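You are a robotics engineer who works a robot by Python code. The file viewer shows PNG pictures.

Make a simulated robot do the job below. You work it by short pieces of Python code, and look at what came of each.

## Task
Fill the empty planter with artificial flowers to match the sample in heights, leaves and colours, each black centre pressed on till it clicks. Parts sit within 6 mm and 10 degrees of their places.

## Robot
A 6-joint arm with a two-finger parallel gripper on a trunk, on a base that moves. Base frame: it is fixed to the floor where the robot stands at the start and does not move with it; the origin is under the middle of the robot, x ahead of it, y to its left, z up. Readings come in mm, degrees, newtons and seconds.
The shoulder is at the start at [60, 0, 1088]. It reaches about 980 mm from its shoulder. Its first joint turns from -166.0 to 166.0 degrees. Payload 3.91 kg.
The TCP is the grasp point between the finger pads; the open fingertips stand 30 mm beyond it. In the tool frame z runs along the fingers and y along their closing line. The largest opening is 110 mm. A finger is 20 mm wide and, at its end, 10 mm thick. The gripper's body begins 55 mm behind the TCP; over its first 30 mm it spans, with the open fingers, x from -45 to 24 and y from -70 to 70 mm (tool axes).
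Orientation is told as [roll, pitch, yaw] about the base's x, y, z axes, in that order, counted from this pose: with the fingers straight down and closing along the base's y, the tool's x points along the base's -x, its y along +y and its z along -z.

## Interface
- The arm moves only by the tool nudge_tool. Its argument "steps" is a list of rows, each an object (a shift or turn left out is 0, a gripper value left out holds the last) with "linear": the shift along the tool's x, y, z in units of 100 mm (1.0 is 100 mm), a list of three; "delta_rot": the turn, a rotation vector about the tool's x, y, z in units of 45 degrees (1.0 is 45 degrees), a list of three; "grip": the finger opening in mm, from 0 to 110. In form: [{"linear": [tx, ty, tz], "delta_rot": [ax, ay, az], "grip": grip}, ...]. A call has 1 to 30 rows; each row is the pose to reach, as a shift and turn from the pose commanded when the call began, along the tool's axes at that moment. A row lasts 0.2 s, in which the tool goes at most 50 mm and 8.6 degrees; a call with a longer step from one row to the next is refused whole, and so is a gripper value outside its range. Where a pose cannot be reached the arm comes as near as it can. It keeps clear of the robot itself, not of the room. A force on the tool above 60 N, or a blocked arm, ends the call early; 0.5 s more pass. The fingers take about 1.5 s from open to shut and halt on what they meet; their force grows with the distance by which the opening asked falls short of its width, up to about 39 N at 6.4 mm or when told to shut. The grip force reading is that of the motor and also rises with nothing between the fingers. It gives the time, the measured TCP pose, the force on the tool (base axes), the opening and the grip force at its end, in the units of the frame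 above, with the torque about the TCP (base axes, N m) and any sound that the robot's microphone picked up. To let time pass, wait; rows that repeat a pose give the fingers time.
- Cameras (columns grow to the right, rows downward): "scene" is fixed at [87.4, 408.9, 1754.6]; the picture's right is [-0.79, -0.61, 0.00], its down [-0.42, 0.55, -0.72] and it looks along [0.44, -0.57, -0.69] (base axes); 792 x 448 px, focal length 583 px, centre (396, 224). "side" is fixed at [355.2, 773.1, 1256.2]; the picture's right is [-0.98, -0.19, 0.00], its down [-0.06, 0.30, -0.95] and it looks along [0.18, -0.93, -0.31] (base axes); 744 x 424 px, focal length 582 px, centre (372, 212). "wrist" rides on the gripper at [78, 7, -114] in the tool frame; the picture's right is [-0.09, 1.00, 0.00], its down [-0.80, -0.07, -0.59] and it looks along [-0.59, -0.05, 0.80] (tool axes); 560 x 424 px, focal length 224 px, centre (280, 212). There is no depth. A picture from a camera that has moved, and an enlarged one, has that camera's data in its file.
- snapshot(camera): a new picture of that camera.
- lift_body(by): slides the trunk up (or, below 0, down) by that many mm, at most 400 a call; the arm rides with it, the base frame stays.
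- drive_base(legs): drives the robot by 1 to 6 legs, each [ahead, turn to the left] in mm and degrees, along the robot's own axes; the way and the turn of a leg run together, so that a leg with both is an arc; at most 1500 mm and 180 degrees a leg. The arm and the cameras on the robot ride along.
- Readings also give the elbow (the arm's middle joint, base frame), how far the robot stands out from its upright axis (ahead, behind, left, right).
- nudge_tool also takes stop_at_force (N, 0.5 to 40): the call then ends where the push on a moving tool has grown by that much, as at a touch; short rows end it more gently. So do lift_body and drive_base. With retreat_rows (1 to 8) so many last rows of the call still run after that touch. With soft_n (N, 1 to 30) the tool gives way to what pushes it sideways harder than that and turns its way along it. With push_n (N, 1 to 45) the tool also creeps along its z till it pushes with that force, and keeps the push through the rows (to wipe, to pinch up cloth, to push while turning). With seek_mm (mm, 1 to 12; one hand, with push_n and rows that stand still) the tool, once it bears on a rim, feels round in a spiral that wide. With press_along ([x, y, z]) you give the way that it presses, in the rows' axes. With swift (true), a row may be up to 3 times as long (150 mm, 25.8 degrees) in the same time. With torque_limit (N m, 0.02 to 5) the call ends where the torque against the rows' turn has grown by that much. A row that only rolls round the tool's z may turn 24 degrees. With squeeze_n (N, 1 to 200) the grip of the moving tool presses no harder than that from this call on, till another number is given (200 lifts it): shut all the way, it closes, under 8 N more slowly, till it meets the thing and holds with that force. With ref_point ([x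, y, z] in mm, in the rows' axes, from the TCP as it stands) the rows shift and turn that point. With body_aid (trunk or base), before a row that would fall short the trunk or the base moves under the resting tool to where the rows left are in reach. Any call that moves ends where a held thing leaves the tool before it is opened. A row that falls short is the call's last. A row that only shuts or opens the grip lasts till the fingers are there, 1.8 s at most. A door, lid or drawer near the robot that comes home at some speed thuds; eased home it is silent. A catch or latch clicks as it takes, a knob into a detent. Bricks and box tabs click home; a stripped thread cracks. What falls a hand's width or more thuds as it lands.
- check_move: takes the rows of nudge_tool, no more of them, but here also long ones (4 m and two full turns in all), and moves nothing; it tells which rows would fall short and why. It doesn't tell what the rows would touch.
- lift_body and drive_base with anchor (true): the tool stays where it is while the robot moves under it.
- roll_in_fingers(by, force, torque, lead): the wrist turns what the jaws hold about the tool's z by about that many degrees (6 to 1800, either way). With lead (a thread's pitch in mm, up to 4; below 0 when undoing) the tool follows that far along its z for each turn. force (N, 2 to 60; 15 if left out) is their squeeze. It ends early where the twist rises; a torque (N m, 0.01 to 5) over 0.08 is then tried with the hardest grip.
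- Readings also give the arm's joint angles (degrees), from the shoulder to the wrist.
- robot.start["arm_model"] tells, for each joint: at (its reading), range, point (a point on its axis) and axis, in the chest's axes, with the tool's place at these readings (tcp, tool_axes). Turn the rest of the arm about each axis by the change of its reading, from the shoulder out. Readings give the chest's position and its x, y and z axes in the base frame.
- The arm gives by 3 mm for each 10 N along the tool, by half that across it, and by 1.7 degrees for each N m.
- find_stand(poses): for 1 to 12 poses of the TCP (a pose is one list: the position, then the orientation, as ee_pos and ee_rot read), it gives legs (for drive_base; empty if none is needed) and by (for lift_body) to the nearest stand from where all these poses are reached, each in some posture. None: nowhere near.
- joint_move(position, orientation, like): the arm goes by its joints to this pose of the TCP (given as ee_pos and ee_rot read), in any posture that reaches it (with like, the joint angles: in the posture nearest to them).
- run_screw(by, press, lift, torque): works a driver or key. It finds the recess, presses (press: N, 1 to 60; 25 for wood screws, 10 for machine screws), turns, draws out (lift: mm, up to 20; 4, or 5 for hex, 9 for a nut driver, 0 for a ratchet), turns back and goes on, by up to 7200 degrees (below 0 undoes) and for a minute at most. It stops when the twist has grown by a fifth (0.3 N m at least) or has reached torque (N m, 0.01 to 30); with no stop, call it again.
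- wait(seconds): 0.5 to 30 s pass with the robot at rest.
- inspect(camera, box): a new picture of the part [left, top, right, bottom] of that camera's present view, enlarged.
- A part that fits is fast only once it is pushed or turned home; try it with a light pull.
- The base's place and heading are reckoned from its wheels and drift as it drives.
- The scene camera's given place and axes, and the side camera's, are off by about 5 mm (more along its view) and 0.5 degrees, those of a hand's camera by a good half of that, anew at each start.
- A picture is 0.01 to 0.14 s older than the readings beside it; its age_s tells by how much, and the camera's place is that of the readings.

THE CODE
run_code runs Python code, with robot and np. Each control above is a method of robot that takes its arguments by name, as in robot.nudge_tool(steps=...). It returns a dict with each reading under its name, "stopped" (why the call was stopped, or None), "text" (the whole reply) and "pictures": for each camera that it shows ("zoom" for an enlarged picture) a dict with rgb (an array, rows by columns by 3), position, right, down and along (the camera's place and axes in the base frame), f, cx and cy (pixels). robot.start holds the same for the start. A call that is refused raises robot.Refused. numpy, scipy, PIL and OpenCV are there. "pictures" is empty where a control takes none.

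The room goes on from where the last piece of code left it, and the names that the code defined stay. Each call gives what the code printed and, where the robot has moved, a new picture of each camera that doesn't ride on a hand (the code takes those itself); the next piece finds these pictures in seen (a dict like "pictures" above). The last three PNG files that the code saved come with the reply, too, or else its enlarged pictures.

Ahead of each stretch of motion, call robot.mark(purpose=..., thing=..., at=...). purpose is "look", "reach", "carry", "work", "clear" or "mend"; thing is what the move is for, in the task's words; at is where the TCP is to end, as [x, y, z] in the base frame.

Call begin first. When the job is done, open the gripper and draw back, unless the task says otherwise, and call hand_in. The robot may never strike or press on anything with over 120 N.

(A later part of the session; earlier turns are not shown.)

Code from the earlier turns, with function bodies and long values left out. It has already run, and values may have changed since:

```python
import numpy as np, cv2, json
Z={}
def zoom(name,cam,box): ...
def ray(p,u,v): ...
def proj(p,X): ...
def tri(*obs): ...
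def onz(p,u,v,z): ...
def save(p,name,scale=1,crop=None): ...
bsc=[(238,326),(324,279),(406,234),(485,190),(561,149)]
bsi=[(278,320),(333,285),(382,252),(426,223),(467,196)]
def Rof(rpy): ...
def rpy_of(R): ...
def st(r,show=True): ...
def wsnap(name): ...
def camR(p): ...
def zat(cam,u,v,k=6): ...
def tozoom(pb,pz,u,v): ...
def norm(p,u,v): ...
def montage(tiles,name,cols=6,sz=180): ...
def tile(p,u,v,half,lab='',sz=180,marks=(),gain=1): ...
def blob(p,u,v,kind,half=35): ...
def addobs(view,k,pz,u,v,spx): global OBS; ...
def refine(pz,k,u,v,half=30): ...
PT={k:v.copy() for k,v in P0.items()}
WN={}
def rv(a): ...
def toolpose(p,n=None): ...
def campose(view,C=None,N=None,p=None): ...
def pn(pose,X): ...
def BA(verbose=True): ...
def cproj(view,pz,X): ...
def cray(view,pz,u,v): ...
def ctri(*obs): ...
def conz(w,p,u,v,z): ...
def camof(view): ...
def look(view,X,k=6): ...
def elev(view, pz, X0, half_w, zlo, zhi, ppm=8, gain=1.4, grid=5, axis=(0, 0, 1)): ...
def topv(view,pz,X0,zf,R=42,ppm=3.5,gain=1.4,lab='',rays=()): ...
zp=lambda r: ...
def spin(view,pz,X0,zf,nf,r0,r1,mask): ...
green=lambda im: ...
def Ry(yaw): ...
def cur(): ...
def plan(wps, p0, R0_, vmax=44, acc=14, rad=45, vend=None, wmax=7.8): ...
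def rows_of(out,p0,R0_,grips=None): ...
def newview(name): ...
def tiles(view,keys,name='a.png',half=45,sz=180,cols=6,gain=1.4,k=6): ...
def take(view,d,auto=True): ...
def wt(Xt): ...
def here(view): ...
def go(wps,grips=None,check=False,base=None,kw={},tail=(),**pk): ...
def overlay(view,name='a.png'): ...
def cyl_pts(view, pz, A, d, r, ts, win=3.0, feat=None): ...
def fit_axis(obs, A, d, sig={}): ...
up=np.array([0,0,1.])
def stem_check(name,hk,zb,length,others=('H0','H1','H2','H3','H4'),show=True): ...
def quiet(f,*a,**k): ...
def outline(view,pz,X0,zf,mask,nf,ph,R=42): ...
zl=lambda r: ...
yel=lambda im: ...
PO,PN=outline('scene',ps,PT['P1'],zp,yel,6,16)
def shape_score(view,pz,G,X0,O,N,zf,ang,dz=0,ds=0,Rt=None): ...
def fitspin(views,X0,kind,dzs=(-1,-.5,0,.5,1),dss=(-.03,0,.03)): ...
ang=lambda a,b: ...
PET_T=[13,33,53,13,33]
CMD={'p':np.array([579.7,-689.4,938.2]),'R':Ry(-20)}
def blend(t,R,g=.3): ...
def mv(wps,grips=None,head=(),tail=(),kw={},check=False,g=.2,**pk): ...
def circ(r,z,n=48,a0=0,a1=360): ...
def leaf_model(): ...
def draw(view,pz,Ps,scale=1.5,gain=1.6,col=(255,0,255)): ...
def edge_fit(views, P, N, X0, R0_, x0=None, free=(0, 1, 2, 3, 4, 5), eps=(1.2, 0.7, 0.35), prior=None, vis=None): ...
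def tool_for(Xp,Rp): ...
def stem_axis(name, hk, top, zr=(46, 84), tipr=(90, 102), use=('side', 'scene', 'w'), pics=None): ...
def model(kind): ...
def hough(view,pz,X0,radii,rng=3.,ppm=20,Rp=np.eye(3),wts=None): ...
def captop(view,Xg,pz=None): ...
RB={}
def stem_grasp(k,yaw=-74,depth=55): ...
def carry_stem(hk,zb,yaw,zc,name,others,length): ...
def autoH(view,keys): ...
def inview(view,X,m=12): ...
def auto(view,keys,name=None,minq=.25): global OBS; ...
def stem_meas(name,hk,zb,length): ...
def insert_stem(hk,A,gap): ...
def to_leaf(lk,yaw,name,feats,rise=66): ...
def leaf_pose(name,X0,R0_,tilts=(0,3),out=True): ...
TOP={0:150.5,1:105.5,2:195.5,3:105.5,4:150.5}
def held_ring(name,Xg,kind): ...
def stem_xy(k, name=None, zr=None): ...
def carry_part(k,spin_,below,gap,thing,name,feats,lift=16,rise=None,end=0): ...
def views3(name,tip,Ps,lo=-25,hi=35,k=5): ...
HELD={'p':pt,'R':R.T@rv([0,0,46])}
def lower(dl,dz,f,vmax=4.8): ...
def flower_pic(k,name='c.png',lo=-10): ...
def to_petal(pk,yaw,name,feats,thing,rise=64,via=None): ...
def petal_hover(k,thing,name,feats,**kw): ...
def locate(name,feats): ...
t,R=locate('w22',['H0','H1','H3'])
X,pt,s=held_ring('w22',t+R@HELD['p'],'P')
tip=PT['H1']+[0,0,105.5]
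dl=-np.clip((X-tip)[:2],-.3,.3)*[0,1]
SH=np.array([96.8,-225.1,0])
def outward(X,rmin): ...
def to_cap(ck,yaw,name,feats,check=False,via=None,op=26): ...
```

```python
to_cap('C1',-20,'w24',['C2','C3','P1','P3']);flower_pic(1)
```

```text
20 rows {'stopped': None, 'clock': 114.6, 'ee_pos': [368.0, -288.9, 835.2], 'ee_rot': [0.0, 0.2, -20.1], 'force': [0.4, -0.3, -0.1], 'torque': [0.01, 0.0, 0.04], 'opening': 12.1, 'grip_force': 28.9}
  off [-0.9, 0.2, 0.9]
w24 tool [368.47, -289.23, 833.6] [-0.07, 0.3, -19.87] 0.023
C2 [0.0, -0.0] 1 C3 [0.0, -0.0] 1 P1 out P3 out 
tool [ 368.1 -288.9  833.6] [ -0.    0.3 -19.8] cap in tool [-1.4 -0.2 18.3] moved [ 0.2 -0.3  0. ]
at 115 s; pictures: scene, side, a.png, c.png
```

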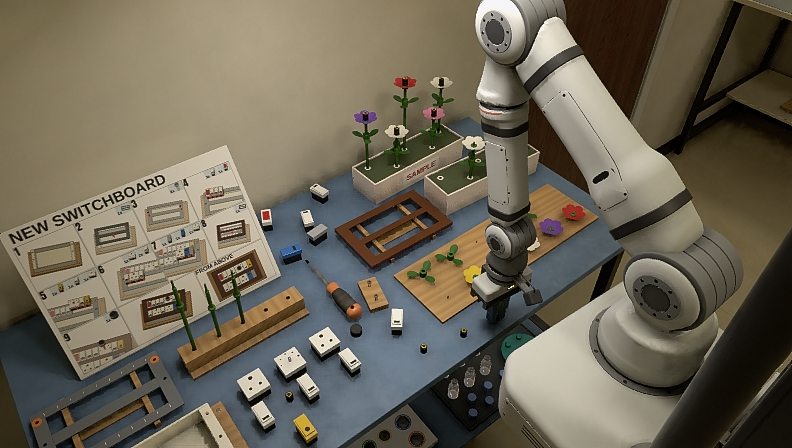

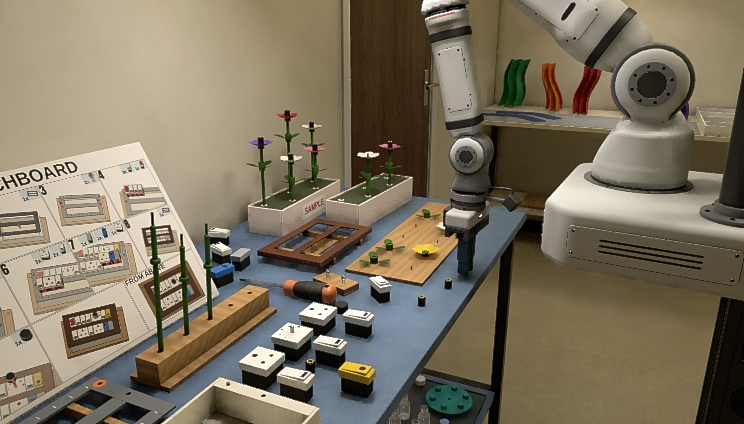

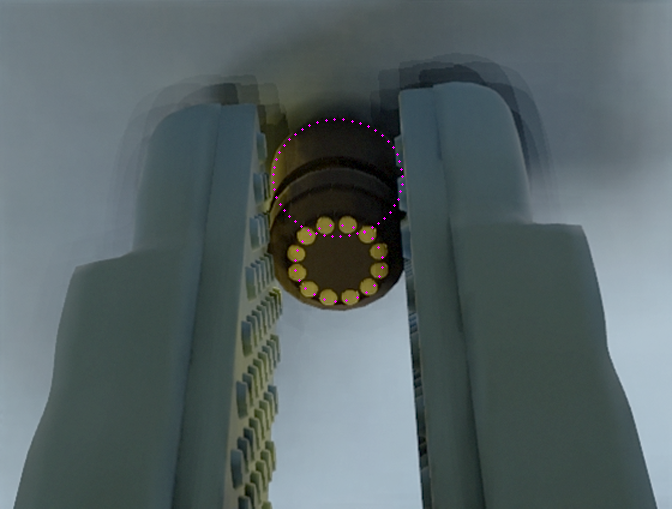

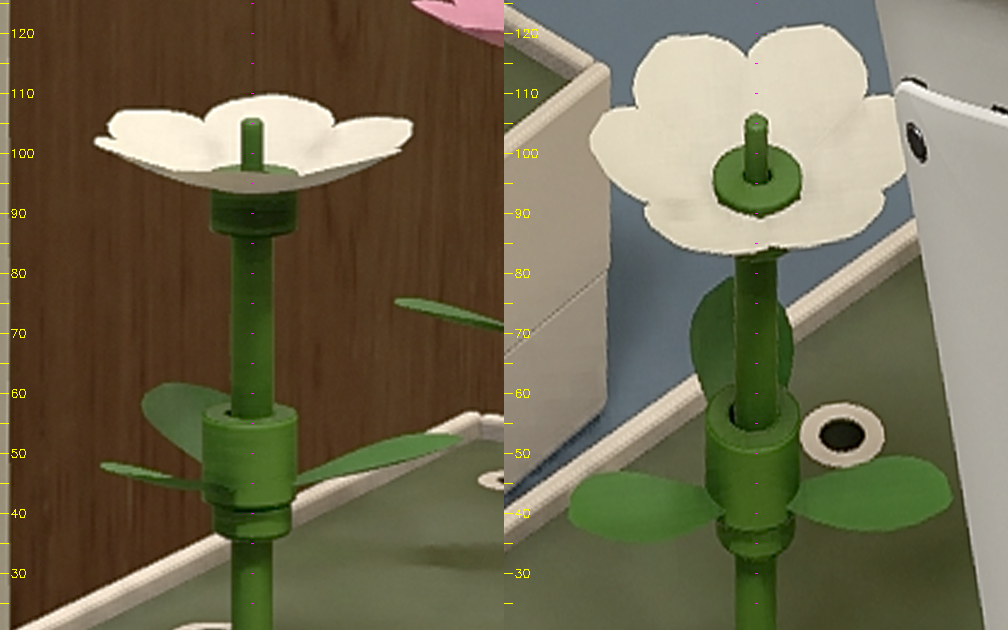

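```python
def cap_hover(k,yaw,name,feats,via=None,rise=None):
    h=PT['H%d'%k];tip=h+[0,0,TOP[k]];tp,Rt=tool_for(tip+[0,0,17.5+12],rv([0,0,yaw]));c=CMD['p'].copy()
    robot.mark(purpose='carry',thing='black centre',at=(tp-[0,0,21]).tolist())
    zc=rise or tp[2]-c[2]
    w=[(c+[0,0,22],CMD['R'],6),(c+[0,0,zc]+outward(c,350),None,zc*.6)]+(via or [])+[(tp+[0,0,22],Rt,19),(tp,Rt)]
    mv(w,vmax=46,acc=10)
    newview(name);t,R=locate(name,feats);tip=PT['H%d'%k]+[0,0,TOP[k]];X,pz=captop(name,t+R@HELD['p'])
    print('tool',t,rpy_of(R),'cmd',CMD['p'],'cap-tip',np.round(X-tip,2).tolist(),R.T@(X-t))
    Xh,s=hough(name,look(name,tip),tip-[0,0,9.6],[7.3]);print('petal hub - tip',np.round(Xh-tip,2).tolist(),s)
    views3(name,tip,np.vstack([circ(4.1,0,24)[0]+X,circ(6.6,-17.2)[0]+X,circ(2,-.3,16)[0]+tip]),k=6);return X,tip
X,tip=cap_hover(1,-10,'w25',['H0','H1','H2','H3','L1','L4'])
```

```text
17 rows {'stopped': None, 'clock': 118.5, 'ee_pos': [614.2, -574.0, 1014.6], 'ee_rot': [0.0, 0.3, -9.8], 'force': [-0.2, -0.9, -0.3], 'torque': [-0.02, -0.01, -0.04], 'opening': 12.1, 'grip_force': 28.6}
  off [-0.3, 0.4, 0.8]
w25 tool [612.69, -572.38, 1014.21] [0.07, 0.35, -9.69] 0.034
H0 [-0.0, 0.0] 1.97 H1 [-0.2, 0.3] 0.63 H2 [0.0, 0.0] 1.97 H3 [-0.0, 0.0] 1.53 L1 out L4 out 
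tool [ 613.9 -573.2 1014.3] [-0.   0.2 -9.7] cmd [ 614.4 -574.3 1014. ] cap-tip [-0.86, 1.24, 30.07] [-1.  -0.2 18.3]
petal hub - tip [-0.55, 0.4, -9.6] 0.7041762941790041
at 118 s; pictures: scene, side, a.png, b.png
```

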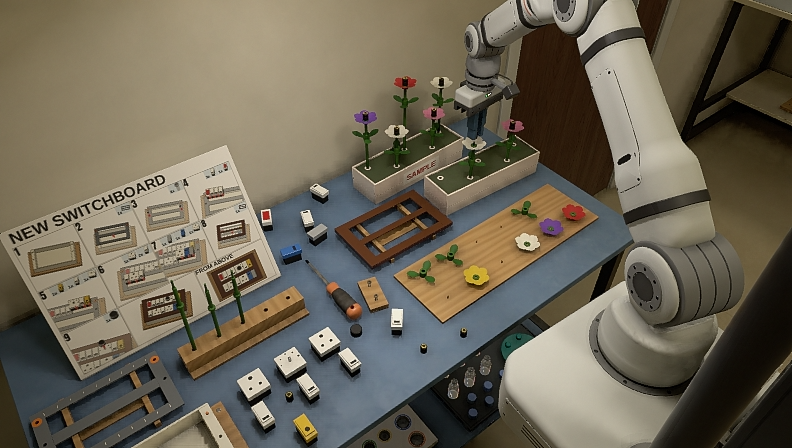

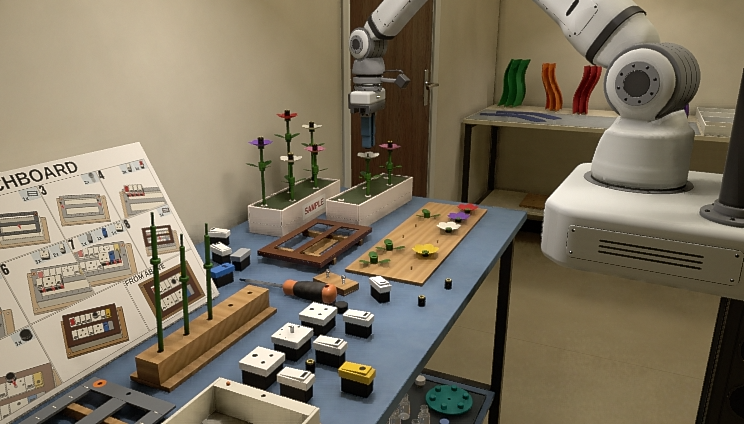

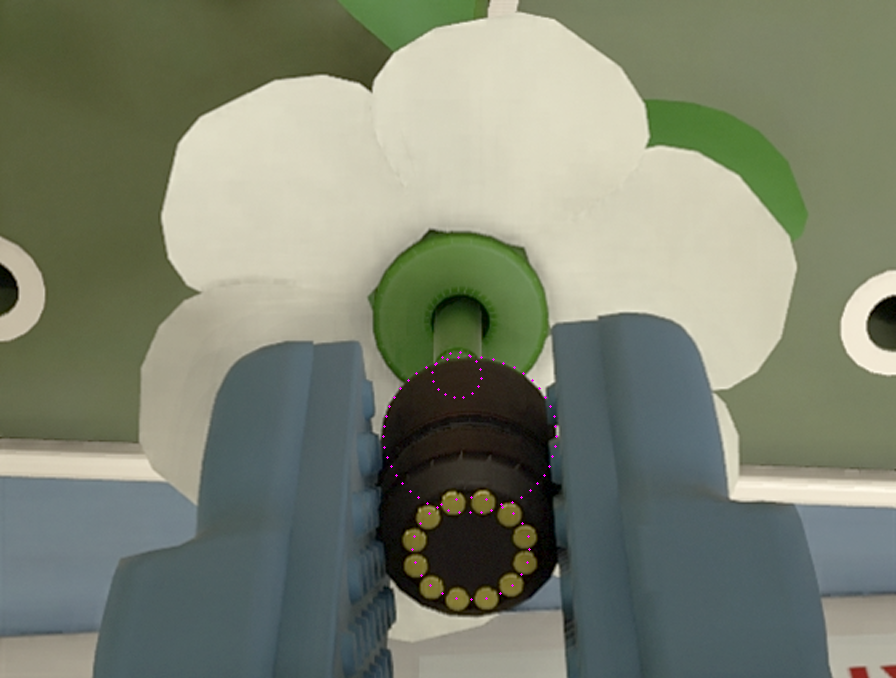

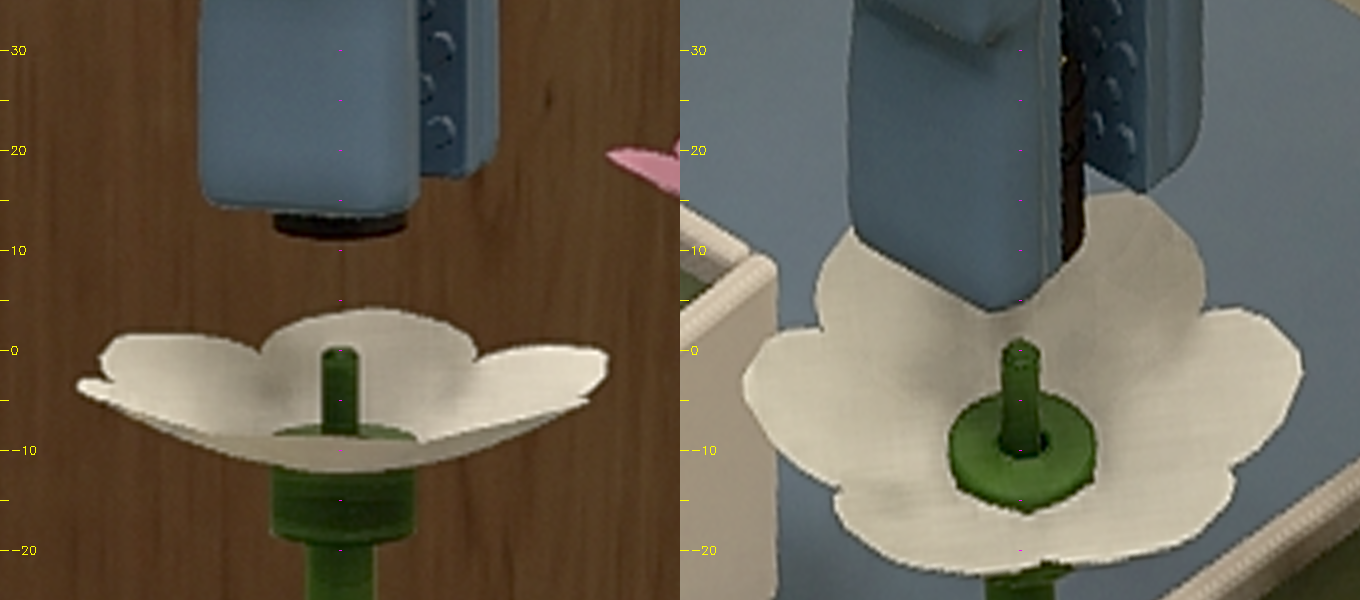

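```python
def press_cap(k,dl,gap):
    tip=PT['H%d'%k]+[0,0,TOP[k]];robot.mark(purpose='work',thing='black centre',at=(CMD['p']-[0,0,gap+9]).tolist())
    c=CMD['p']+np.r_[dl,0];Rt=CMD['R']
    r=mv([(c+[0,0,-5],Rt,2),(c+[0,0,-gap-9-3.2],Rt)],vmax=3.5,acc=2,kw=dict(stop_at_force=12))
    si0=look('side',tip-[0,0,25]);ok='snap' in r['text'] or 'click' in r['text']
    if ok: mv([(CMD['p']+[0,0,5.5],Rt)],vmax=2.5,acc=2,g=0)
    si=look('side',tip-[0,0,25]);save(np.hstack([elev('side',s,tip,30,-70,20,ppm=8)[0] for s in(si0,si)]),'b.png');return ok
print(press_cap(1,[.25,-1.0],12.2))
```

```text
9 rows {'stopped': "stopped in row 8: the force on the tool changed by as much as was asked; the commanded pose now lies on the row's line, as far along as the tool got", 'clock': 120.6, 'ee_pos': [614.3, -576.1, 1001.7], 'ee_rot': [-0.1, 0.0, -9.8], 'force': [-0.2, -0.3, 3.1], 'torque': [0.04, 0.02, 0.0], 'opening': 12.1, 'grip_force': 28.4}
  + stopped in row 8 the force on the tool changed by as much as was asked; the commanded pose now lies on the row's line, as far along as the tool got
False
at 121 s; pictures: scene, side, b.png
```

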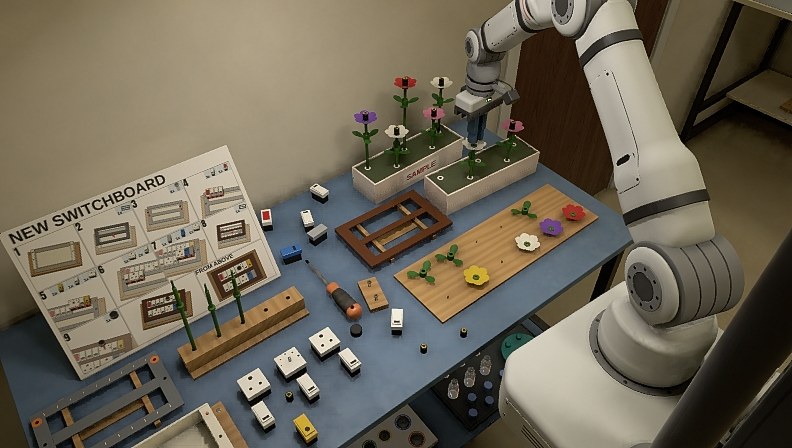

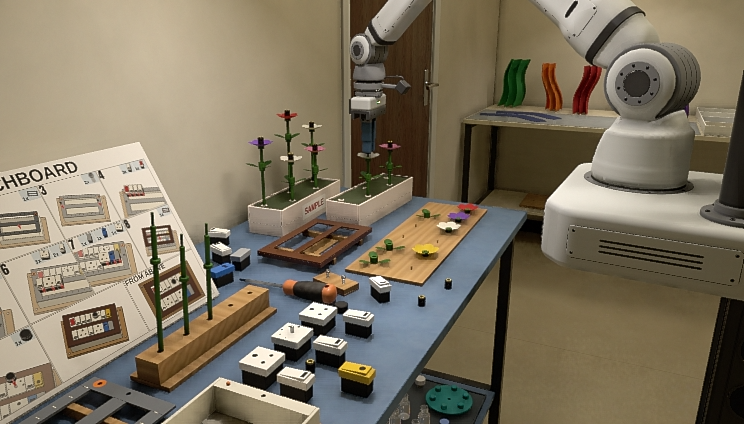

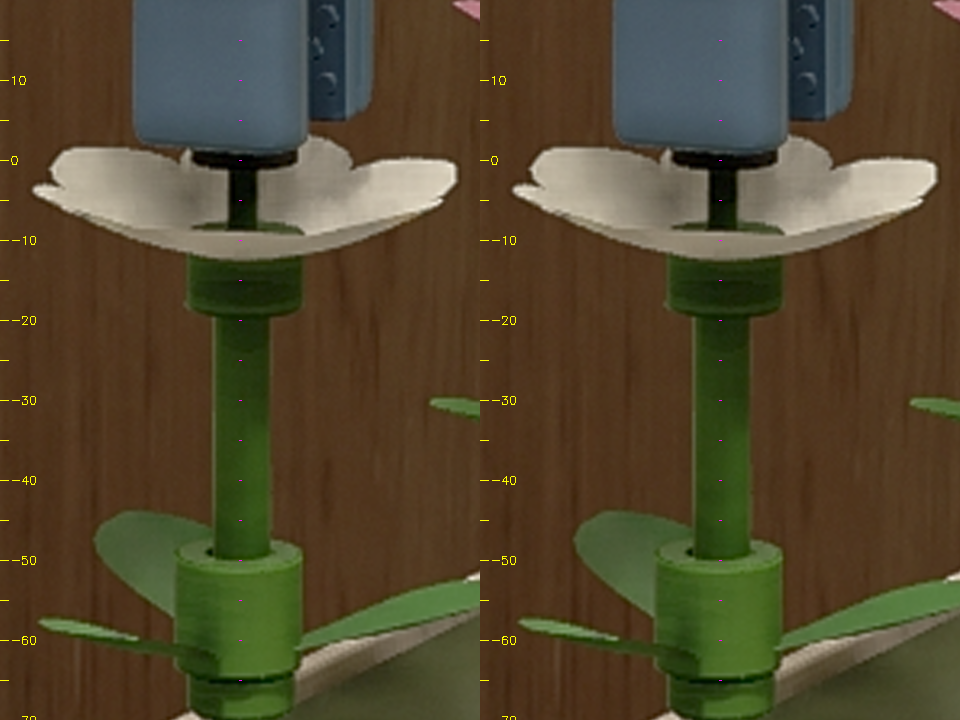

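```python
newview('w26');t,R=locate('w26',['H0','H2','H3']);tip=PT['H1']+[0,0,105.5];X,pz=captop('w26',t+R@HELD['p'])
print('tool',t,rpy_of(R),'cmd',CMD['p'],'cap-tip',np.round(X-tip,2).tolist(),R.T@(X-t))
Xh,s=hough('w26',look('w26',tip),tip-[0,0,9.6],[7.3]);print('petal hub - tip',np.round(Xh-tip,2).tolist(),s);print(stem_xy(1))
views3('w26',tip,np.vstack([circ(4.1,0,24)[0]+X,circ(6.6,-17.2)[0]+X,circ(7.3,0)[0]+Xh]),k=6)
```

```text
w26 tool [613.57, -575.49, 1002.06] [-0.03, -0.04, -9.61] 0.014
H0 [0.0, 0.0] 1.97 H2 [0.0, -0.0] 1.98 H3 [0.0, 0.0] 1.53 
tool [ 613.7 -575.6 1001.7] [-0.  -0.1 -9.7] cmd [ 614.3 -576.1 1000.8] cap-tip [-1.14, -1.31, 17.43] [-0.9 -0.3 18.3]
petal hub - tip [-1.45, 0.55, -9.6] 0.5043427983634909
{'side': ([0.57, 0.57, 0.42, 0.42, 0.37, 0.4, 0.4, 0.45, -2.75, -0.2, 0.3, 0.32, 0.35], [-0.98, -0.19]), 'scene': ([0.3, 0.4, 0.52, 0.57, 1.1, 0.45, 0.25, 0.32, -3.0, 1.07, 1.45, 2.6, 1.52], [-0.88, -0.48])}
at 121 s; pictures: a.png, b.png
```

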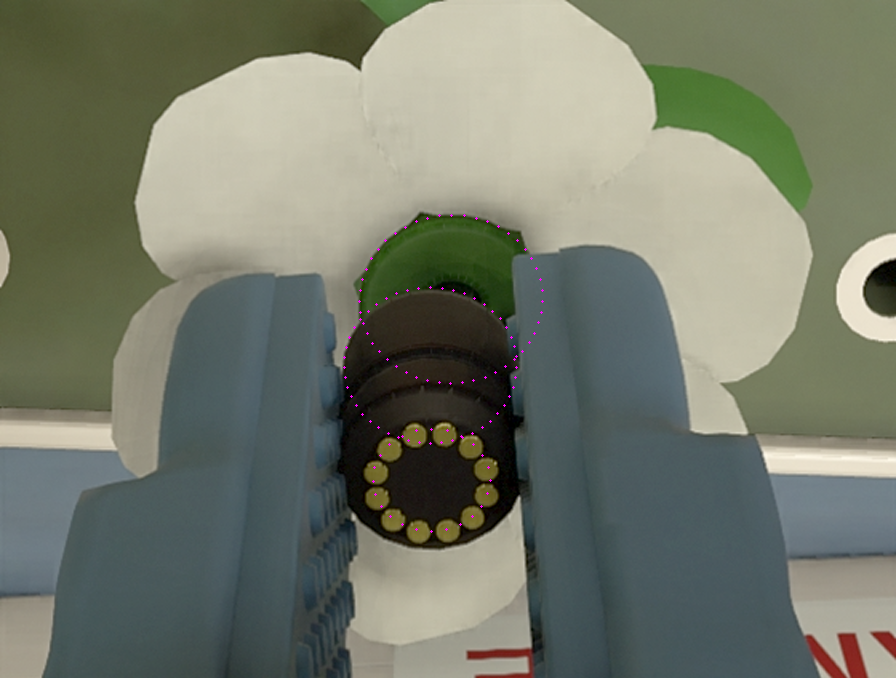

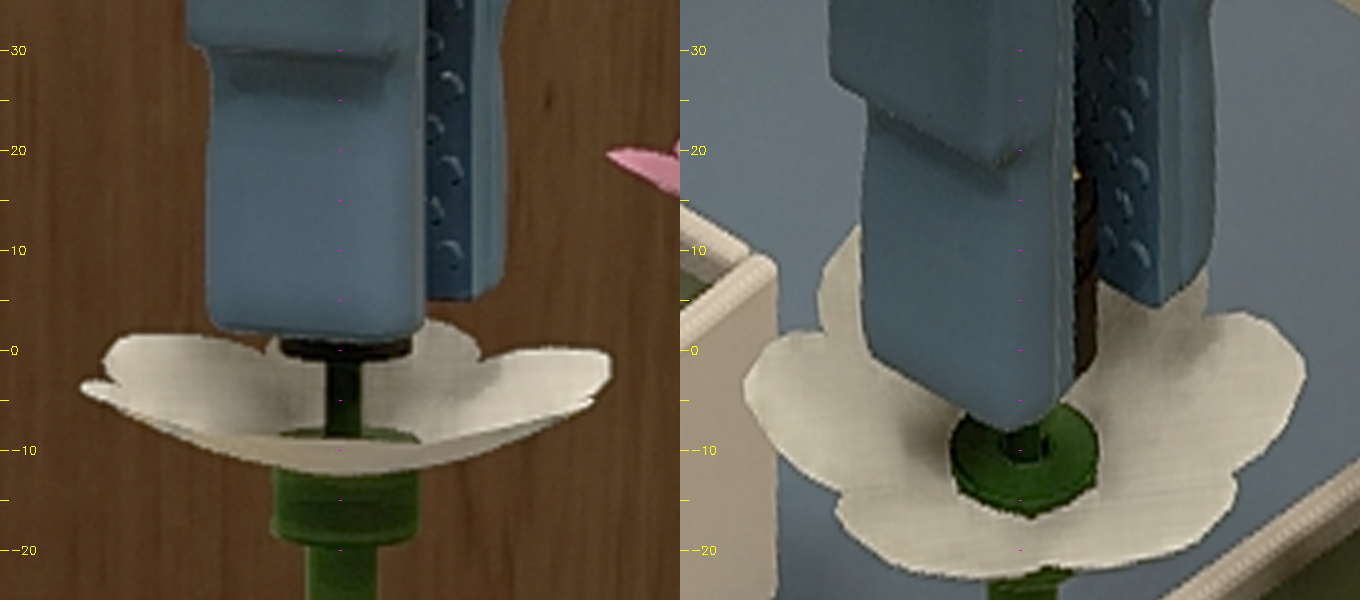

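```python
robot.mark(purpose='mend',thing='black centre',at=(t+[0,1.3,2]).tolist())
CMD['p']=np.array([614.4,-575.4,1001.3]);CMD['R']=Ry(-9.8);c=CMD['p'].copy()
mv([(c+[0,.1,1.8],CMD['R'],.8),(c+[.2,1.2,2.5],CMD['R'])],vmax=1.5,acc=1.5,g=0)
def cap_meas(k,name,feats):
    newview(name);t,R=locate(name,feats);tip=PT['H%d'%k]+[0,0,TOP[k]];X,pz=captop(name,t+R@HELD['p'])
    print('tool',t,rpy_of(R),'cmd',CMD['p'],'cap-tip',np.round(X-tip,2).tolist(),R.T@(X-t));print(stem_xy(k))
    views3(name,tip,np.vstack([circ(4.1,0,24)[0]+X,circ(6.6,-17.2)[0]+X,circ(7.3,-9.6)[0]+tip]),k=6);return X,tip
X,tip=cap_meas(1,'w27',['H0','H2','H3'])
```

```text
3 rows {'stopped': None, 'clock': 121.6, 'ee_pos': [614.7, -574.4, 1002.8], 'ee_rot': [0.0, 0.0, -9.8], 'force': [0.2, -0.9, 0.0], 'torque': [-0.01, 0.0, 0.02], 'opening': 12.1, 'grip_force': 28.6}
  off [0.1, -0.2, -1.0]
w27 tool [613.45, -573.29, 1002.8] [-0.04, 0.0, -9.67] 0.019
H0 [0.0, 0.0] 1.98 H2 [0.1, -0.1] 1.98 H3 [0.1, -0.2] 1.53 
tool [ 613.8 -573.3 1003. ] [-0.  -0.1 -9.7] cmd [ 614.6 -574.2 1003.8] cap-tip [-0.71, 0.9, 18.71] [-1.2 -0.4 18.3]
{'side': ([0.35, 0.37, 0.37, 0.37, 0.15, 0.15, 0.15, 0.15, -2.25, -0.05, 0.12, 0.1, 0.1], [-0.98, -0.19]), 'scene': ([0.4, 0.37, 0.47, 0.55, 1.1, 0.32, 0.17, 0.27, -2.15, 2.95, 0.65, 3.0, 2.95], [-0.88, -0.48])}
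at 122 s; pictures: scene, side, a.png, b.png
```

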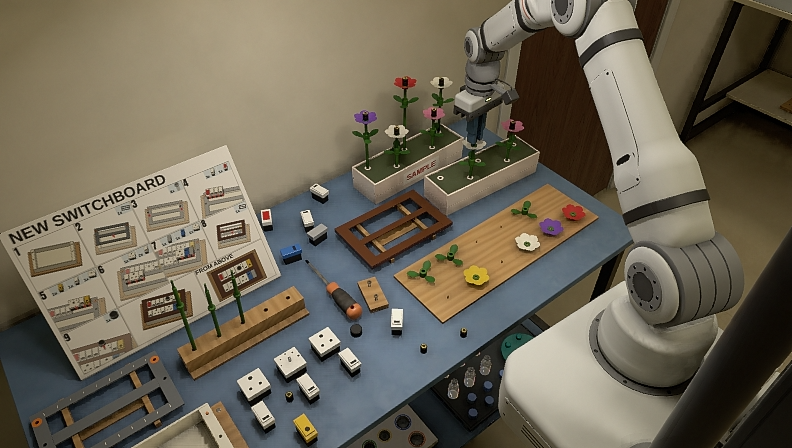

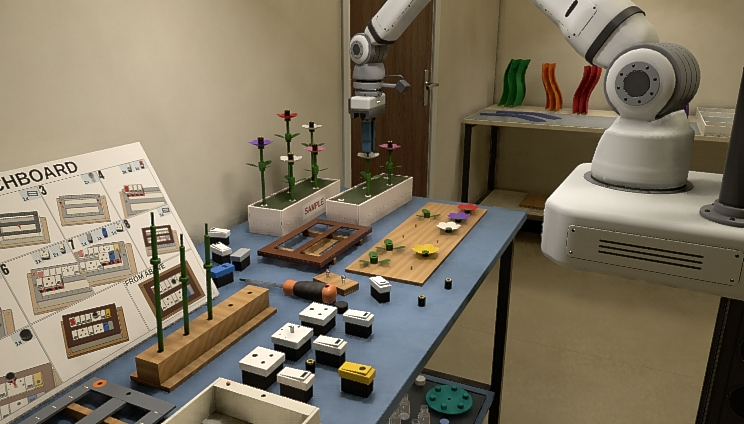

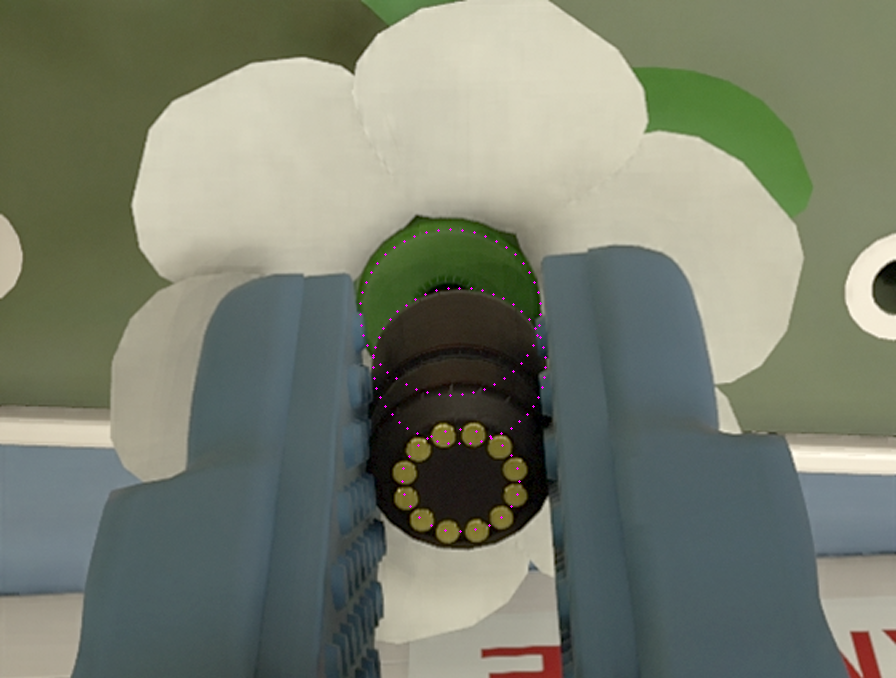

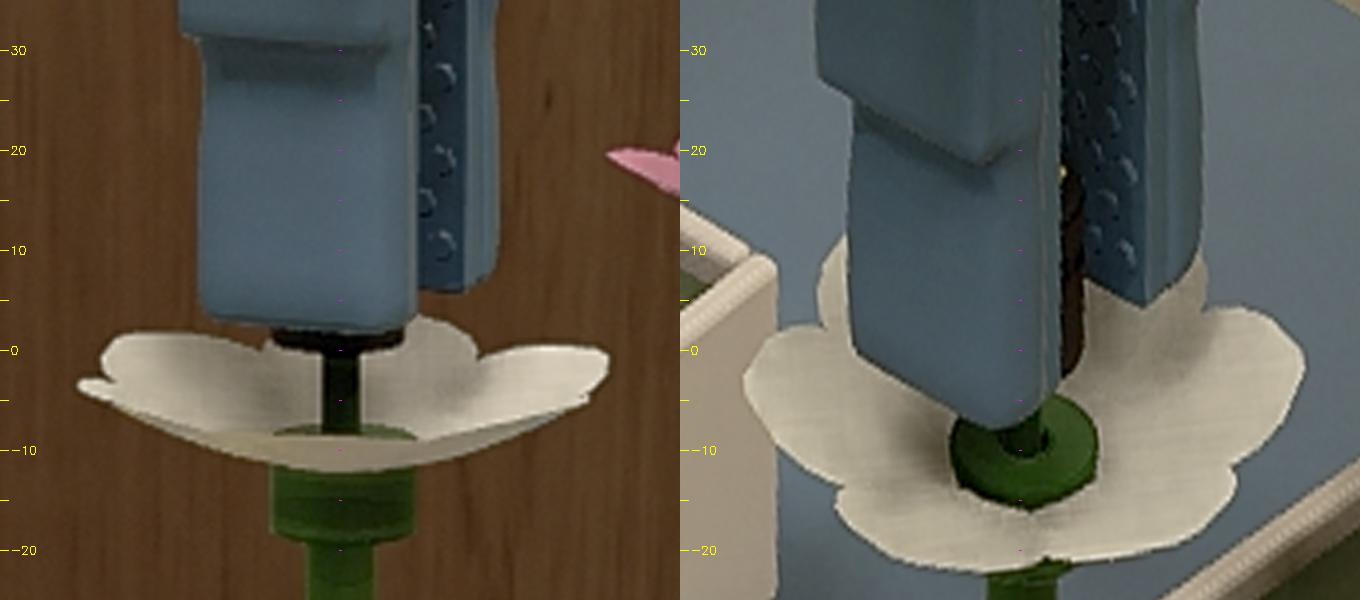

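```python
def press_cap(k,dl,gap,f=9):
    tip=PT['H%d'%k]+[0,0,TOP[k]];robot.mark(purpose='work',thing='black centre',at=(CMD['p']-[0,0,gap+9]).tolist())
    c=CMD['p']+np.r_[dl,0];Rt=CMD['R'];p0=CMD['p'].copy()
    r=mv([(c+[0,0,-min(gap*.6,4)],Rt,.5),(c+[0,0,-gap-9-3.2],Rt)],vmax=2.5,acc=1.2,kw=dict(stop_at_force=f),g=0)
    if r['stopped']: CMD['p'][:2]=c[:2];CMD['R']=Rt
    si0=look('side',tip-[0,0,25]);ok='snap' in r['text'] or 'click' in r['text']
    if ok: mv([(CMD['p']+[0,0,2.3+max(r['ee_pos'][2]-CMD['p'][2],0)*.9],Rt)],vmax=2.5,acc=2,g=0)
    si=look('side',tip-[0,0,25]);save(np.hstack([elev('side',s,tip,30,-70,20,ppm=8)[0] for s in(si0,si)]),'b.png');return ok
print(press_cap(1,[-.1,-.4],1.6))
```

```text
8 rows {'stopped': None, 'clock': 124.2, 'ee_pos': [615.4, -574.0, 993.3], 'ee_rot': [-0.1, -0.1, -9.8], 'force': [0.4, 0.1, 7.2], 'torque': [0.01, 0.08, -0.01], 'opening': 12.1, 'grip_force': 29.4}
  + heard snap
  off [0.9, 0.6, 3.3]
4 rows {'stopped': None, 'clock': 125.3, 'ee_pos': [615.1, -574.8, 994.3], 'ee_rot': [0.0, 0.0, -9.8], 'force': [-0.4, -0.6, 0.0], 'torque': [0.04, 0.01, 0.0], 'opening': 12.1, 'grip_force': 29.0}
  off [0.6, -0.2, -1.0]
True
at 125 s; pictures: scene, side, b.png
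```

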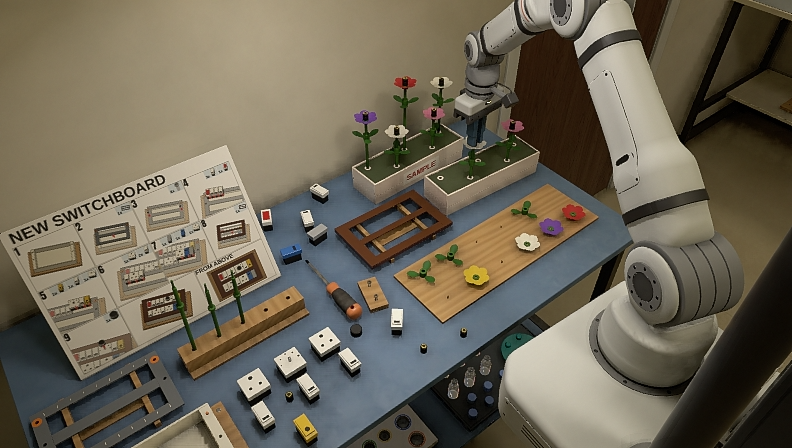

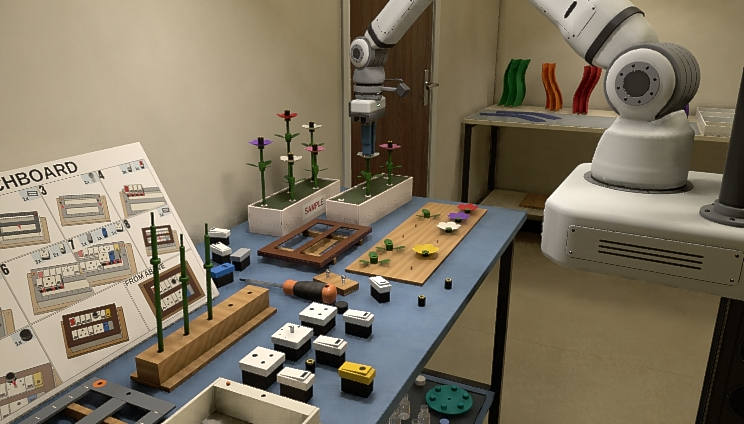

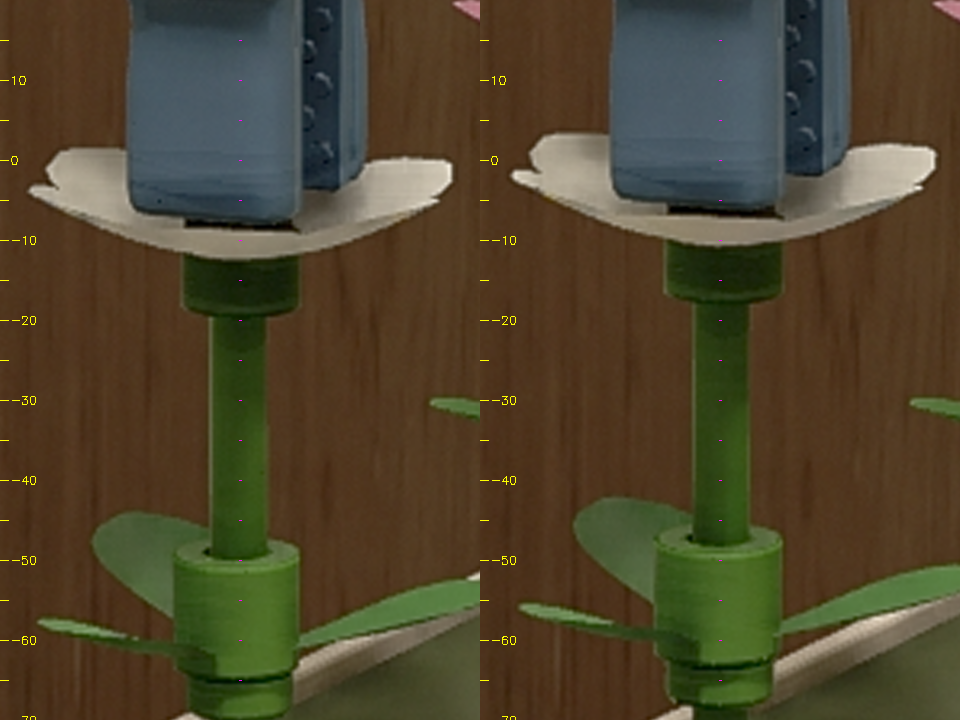

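```python
def to_stem(k,name,thing,down=1.7,zc=None):
    c=CMD['p'].copy();Rt=CMD['R']
    robot.mark(purpose='clear',thing='black centre',at=(c+[0,0,40]).tolist())
    mv([(c+[0,0,-down],Rt)],vmax=3,acc=3,tail=[17.5],g=0)
    RB[k]=ctri(('scene',Z['rack_sc'],*bsc[k]),('side',Z['rack_si'],*bsi[k]))[0]
    g_,Rg,d=stem_grasp(k);c=CMD['p'].copy()
    robot.mark(purpose='reach',thing=thing,at=g_.tolist())
    mv([(c+[0,0,16],Rt,1),(c+[0,0,zc or 60],None,40),(g_+d*130,Rg,55),(g_+d*66,Rg,1),(g_,Rg)],grips=[(1.3,28)],vmax=48,acc=13,tail=[0],kw=dict(squeeze_n=28))
    newview(name);pf=zat('wrist',280,185,3);save((255*(pf['rgb']/255.)**(1/1.6)).astype(np.uint8),'a.png',1.2);save(look('side',PT['T%d'%k]-[0,0,45],4),'b.png')
THING='medium stem';to_stem(2,'w28',THING);flower_pic(1)
```

```text
3 rows {'stopped': None, 'clock': 126.4, 'ee_pos': [615.1, -574.2, 993.6], 'ee_rot': [0.0, 0.0, -9.8], 'force': [0.7, -0.3, 0.0], 'torque': [0.02, 0.0, 0.01], 'opening': 17.1, 'grip_force': 0.1}
  off [0.6, 0.4, 0.0]
24 rows {'stopped': None, 'clock': 132.7, 'ee_pos': [731.6, 44.0, 963.5], 'ee_rot': [1.8, 1.6, -73.7], 'force': [-1.0, 0.2, 0.8], 'torque': [0.01, -0.01, -0.02], 'opening': 6.2, 'grip_force': 37.2}
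  off [-1.1, 1.4, -0.2]
w28 tool [731.1, 44.35, 963.55] [1.79, 1.65, -73.66] 0.029
at 133 s; pictures: scene, side, a.png, b.png, c.png
```

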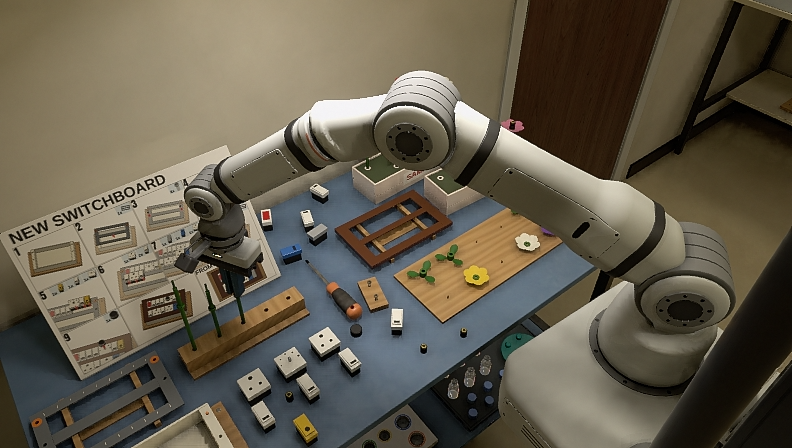

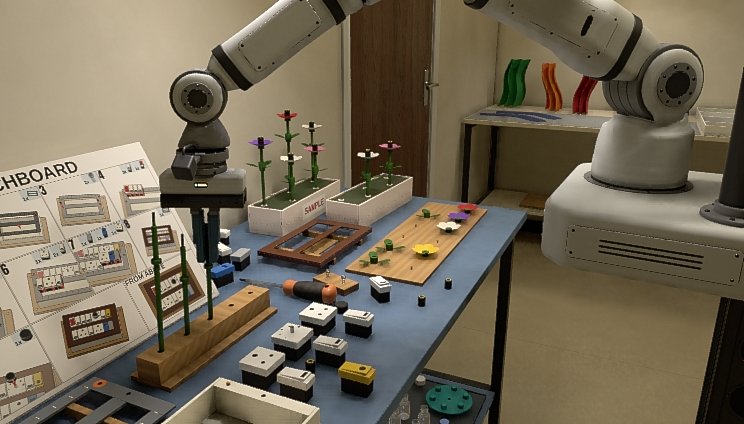

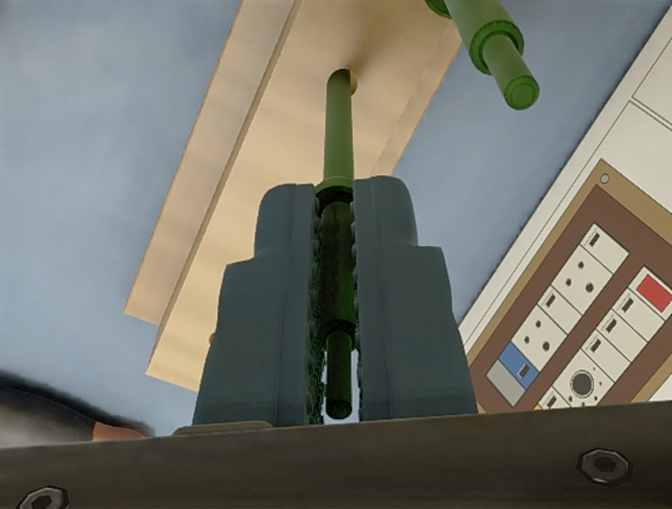

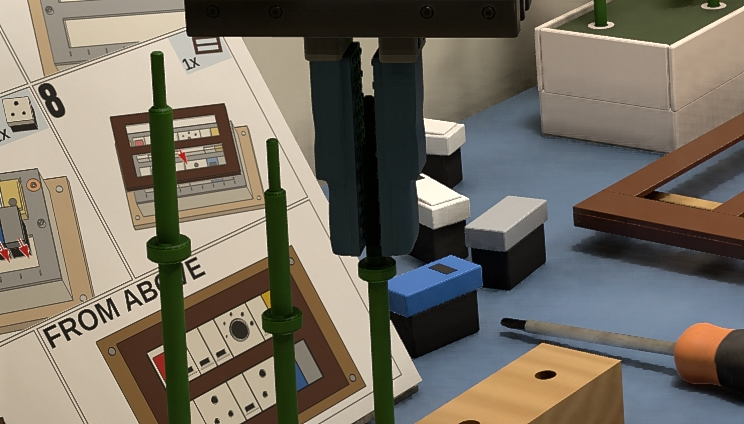

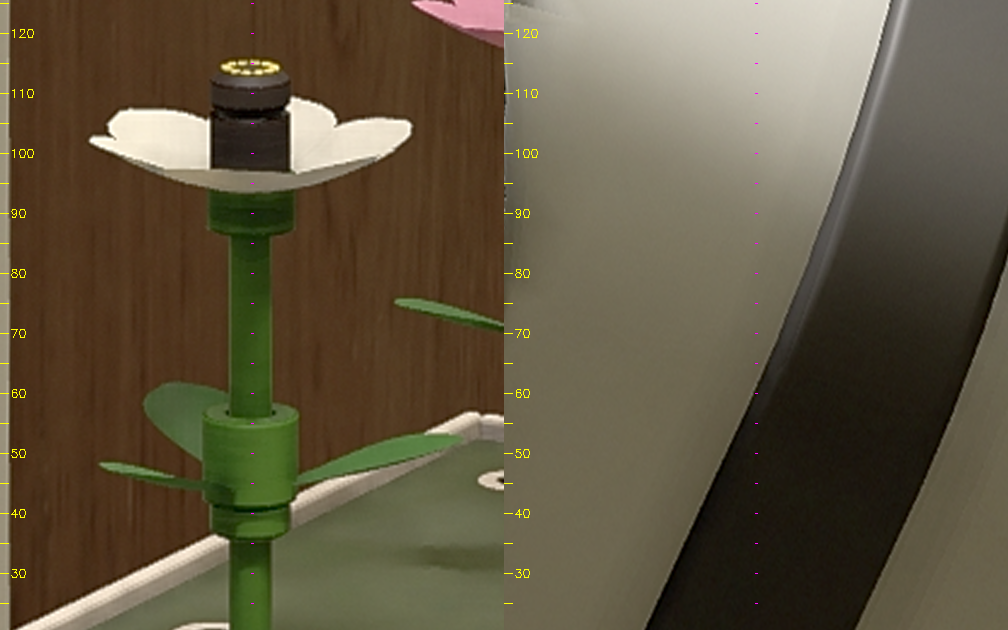

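```python
def carry_stem(hk,zb,yaw,zc,name,feats,length,ymid=-420,check=False,gap=6):
    h=PT[hk];c=CMD['p'].copy();d=-CMD['R'][:,2];hv=h+[0,0,zb+gap];f=(ymid-c[1])/(h[1]-c[1]);mid=c+(h-c)*f;mid[2]=zc
    w=[(c+d*42,CMD['R'],1),(c+d*100,None,55),(mid,None,150),([h[0],h[1],zc],Ry(yaw),42),(hv,Ry(yaw))]
    if check: return mv(w,vmax=48,acc=13,check=True)
    robot.mark(purpose='carry',thing=THING,at=[h[0],h[1],h[2]+zb-32])
    mv(w,vmax=48,acc=13);newview(name);locate(name,feats);return stem_meas(name,hk,zb,length)
carry_stem('H4',157,-14,1150,'',[],0,check=True)
A,d=carry_stem('H4',157,-14,1150,'w29',['H4','H3','H2','H1','H0','L4'],105)
```

```text
28 rows every row is in reach
28 rows {'stopped': None, 'clock': 138.7, 'ee_pos': [600.0, -756.6, 1023.1], 'ee_rot': [0.0, 0.2, -13.9], 'force': [0.9, -0.8, -0.6], 'torque': [0.0, 0.05, 0.01], 'opening': 6.6, 'grip_force': 24.2}
  off [-0.1, 1.6, -0.4]
w29 tool [600.14, -757.93, 1022.1] [0.13, 0.14, -13.82] 0.02
H4 [-0.0, 0.0] 1.55 H3 [0.0, -0.0] 1.05 H2 [0.2, 0.2] 0.41 H1 [0.0, 0.0] 1.52 H0 [0.0, 0.0] 1.79 L4 out 
scene [-0.07, -2.22, -0.12, -0.92, -3.18, 4.12, 2.24, -0.03, -0.04, -0.02] w 7.15
side [-0.01, 0.03, 0.08, -3.98, 0.17, -0.01, 0.16, 0.01, 0.0, -0.03] w 7.22
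w29 [-0.07, 0.06, -0.06, 0.09, 0.12, 0.05, -0.03, -0.02, 0.01, -0.02] w 7.0
bottom [602.35, -757.42, 865.23] lean [-0.56, -0.11, 57.3] in tool [ -3.   -0.2 157. ] [  0.7  -0.1 -57.3] hole-bottom [-2.33, -0.9, -4.66] tool [ 599.9 -757.1 1022.2] [  0.2   0.2 -13.8] cmd [ 600.  -757.9 1023.4]
at 139 s; pictures: scene, side, a.png, b.png
```

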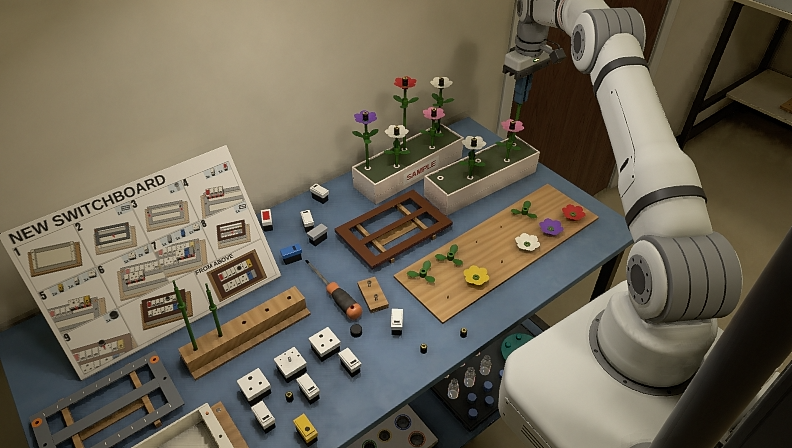

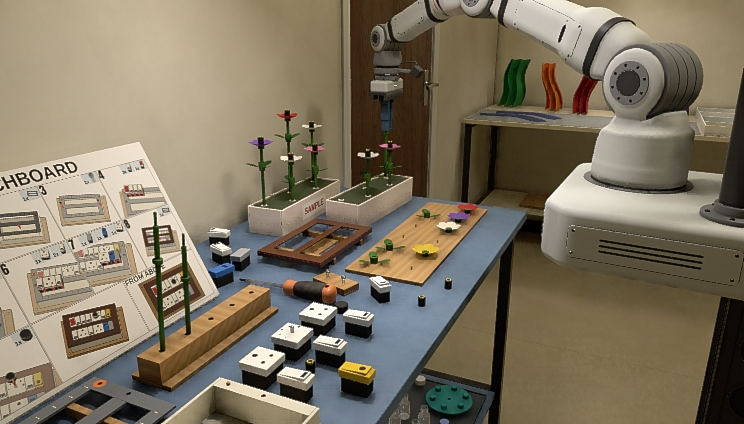

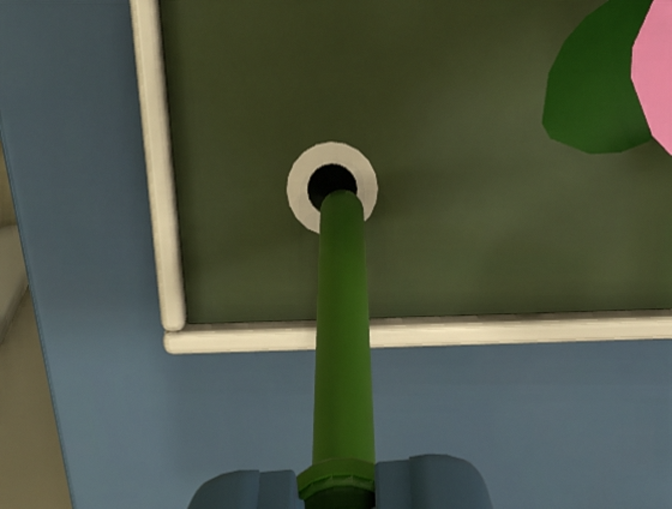

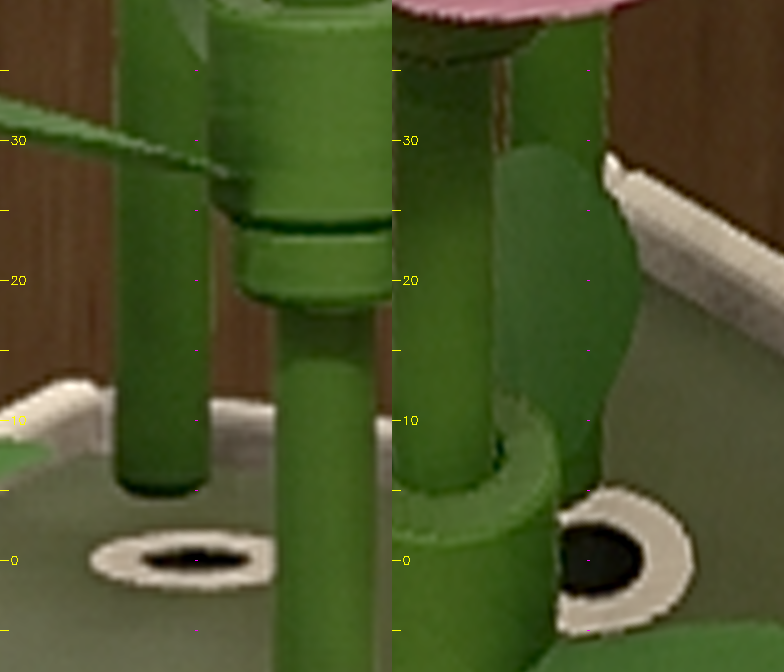

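```python
def insert_stem(hk,A,d,gap,name,share=.5):
    h=PT[hk];t,R=here(name);Q=rv(np.degrees(np.cross(d,up))*.8);A2=t+Q@(A-t);err=(t-CMD['p'])
    dl=np.r_[((h-A2)+share*np.clip(err,-1,1))[:2],0];c=CMD['p']+dl;Rt=Q@CMD['R'];print('shift',dl)
    robot.mark(purpose='work',thing=THING,at=(c-[0,0,gap+32]).tolist())
    r=mv([(c+[0,0,-2],Rt,.7),(c+[0,0,-gap-33.5],Rt)],vmax=4.8,acc=1.1,kw=dict(stop_at_force=5),g=0)
    if r['stopped']: CMD['p'][:2]=c[:2];CMD['R']=Rt
    top=TOP[int(hk[1])];si=look('side',h+[0,0,top-70]);save(elev('side',si,h,20,top-110,top-35,ppm=8)[0],'a.png');return r
r=insert_stem('H4',A,d,5,'w29')
```

```text
shift [-1.2 -0.3  0. ]
13 rows {'stopped': None, 'clock': 141.6, 'ee_pos': [599.5, -758.4, 985.7], 'ee_rot': [-0.2, 0.7, -13.9], 'force': [-0.2, 0.2, 2.9], 'torque': [0.04, 0.03, 0.01], 'opening': 6.6, 'grip_force': 23.9}
  off [0.6, -0.2, 0.8]
at 142 s; pictures: scene, side, a.png
```

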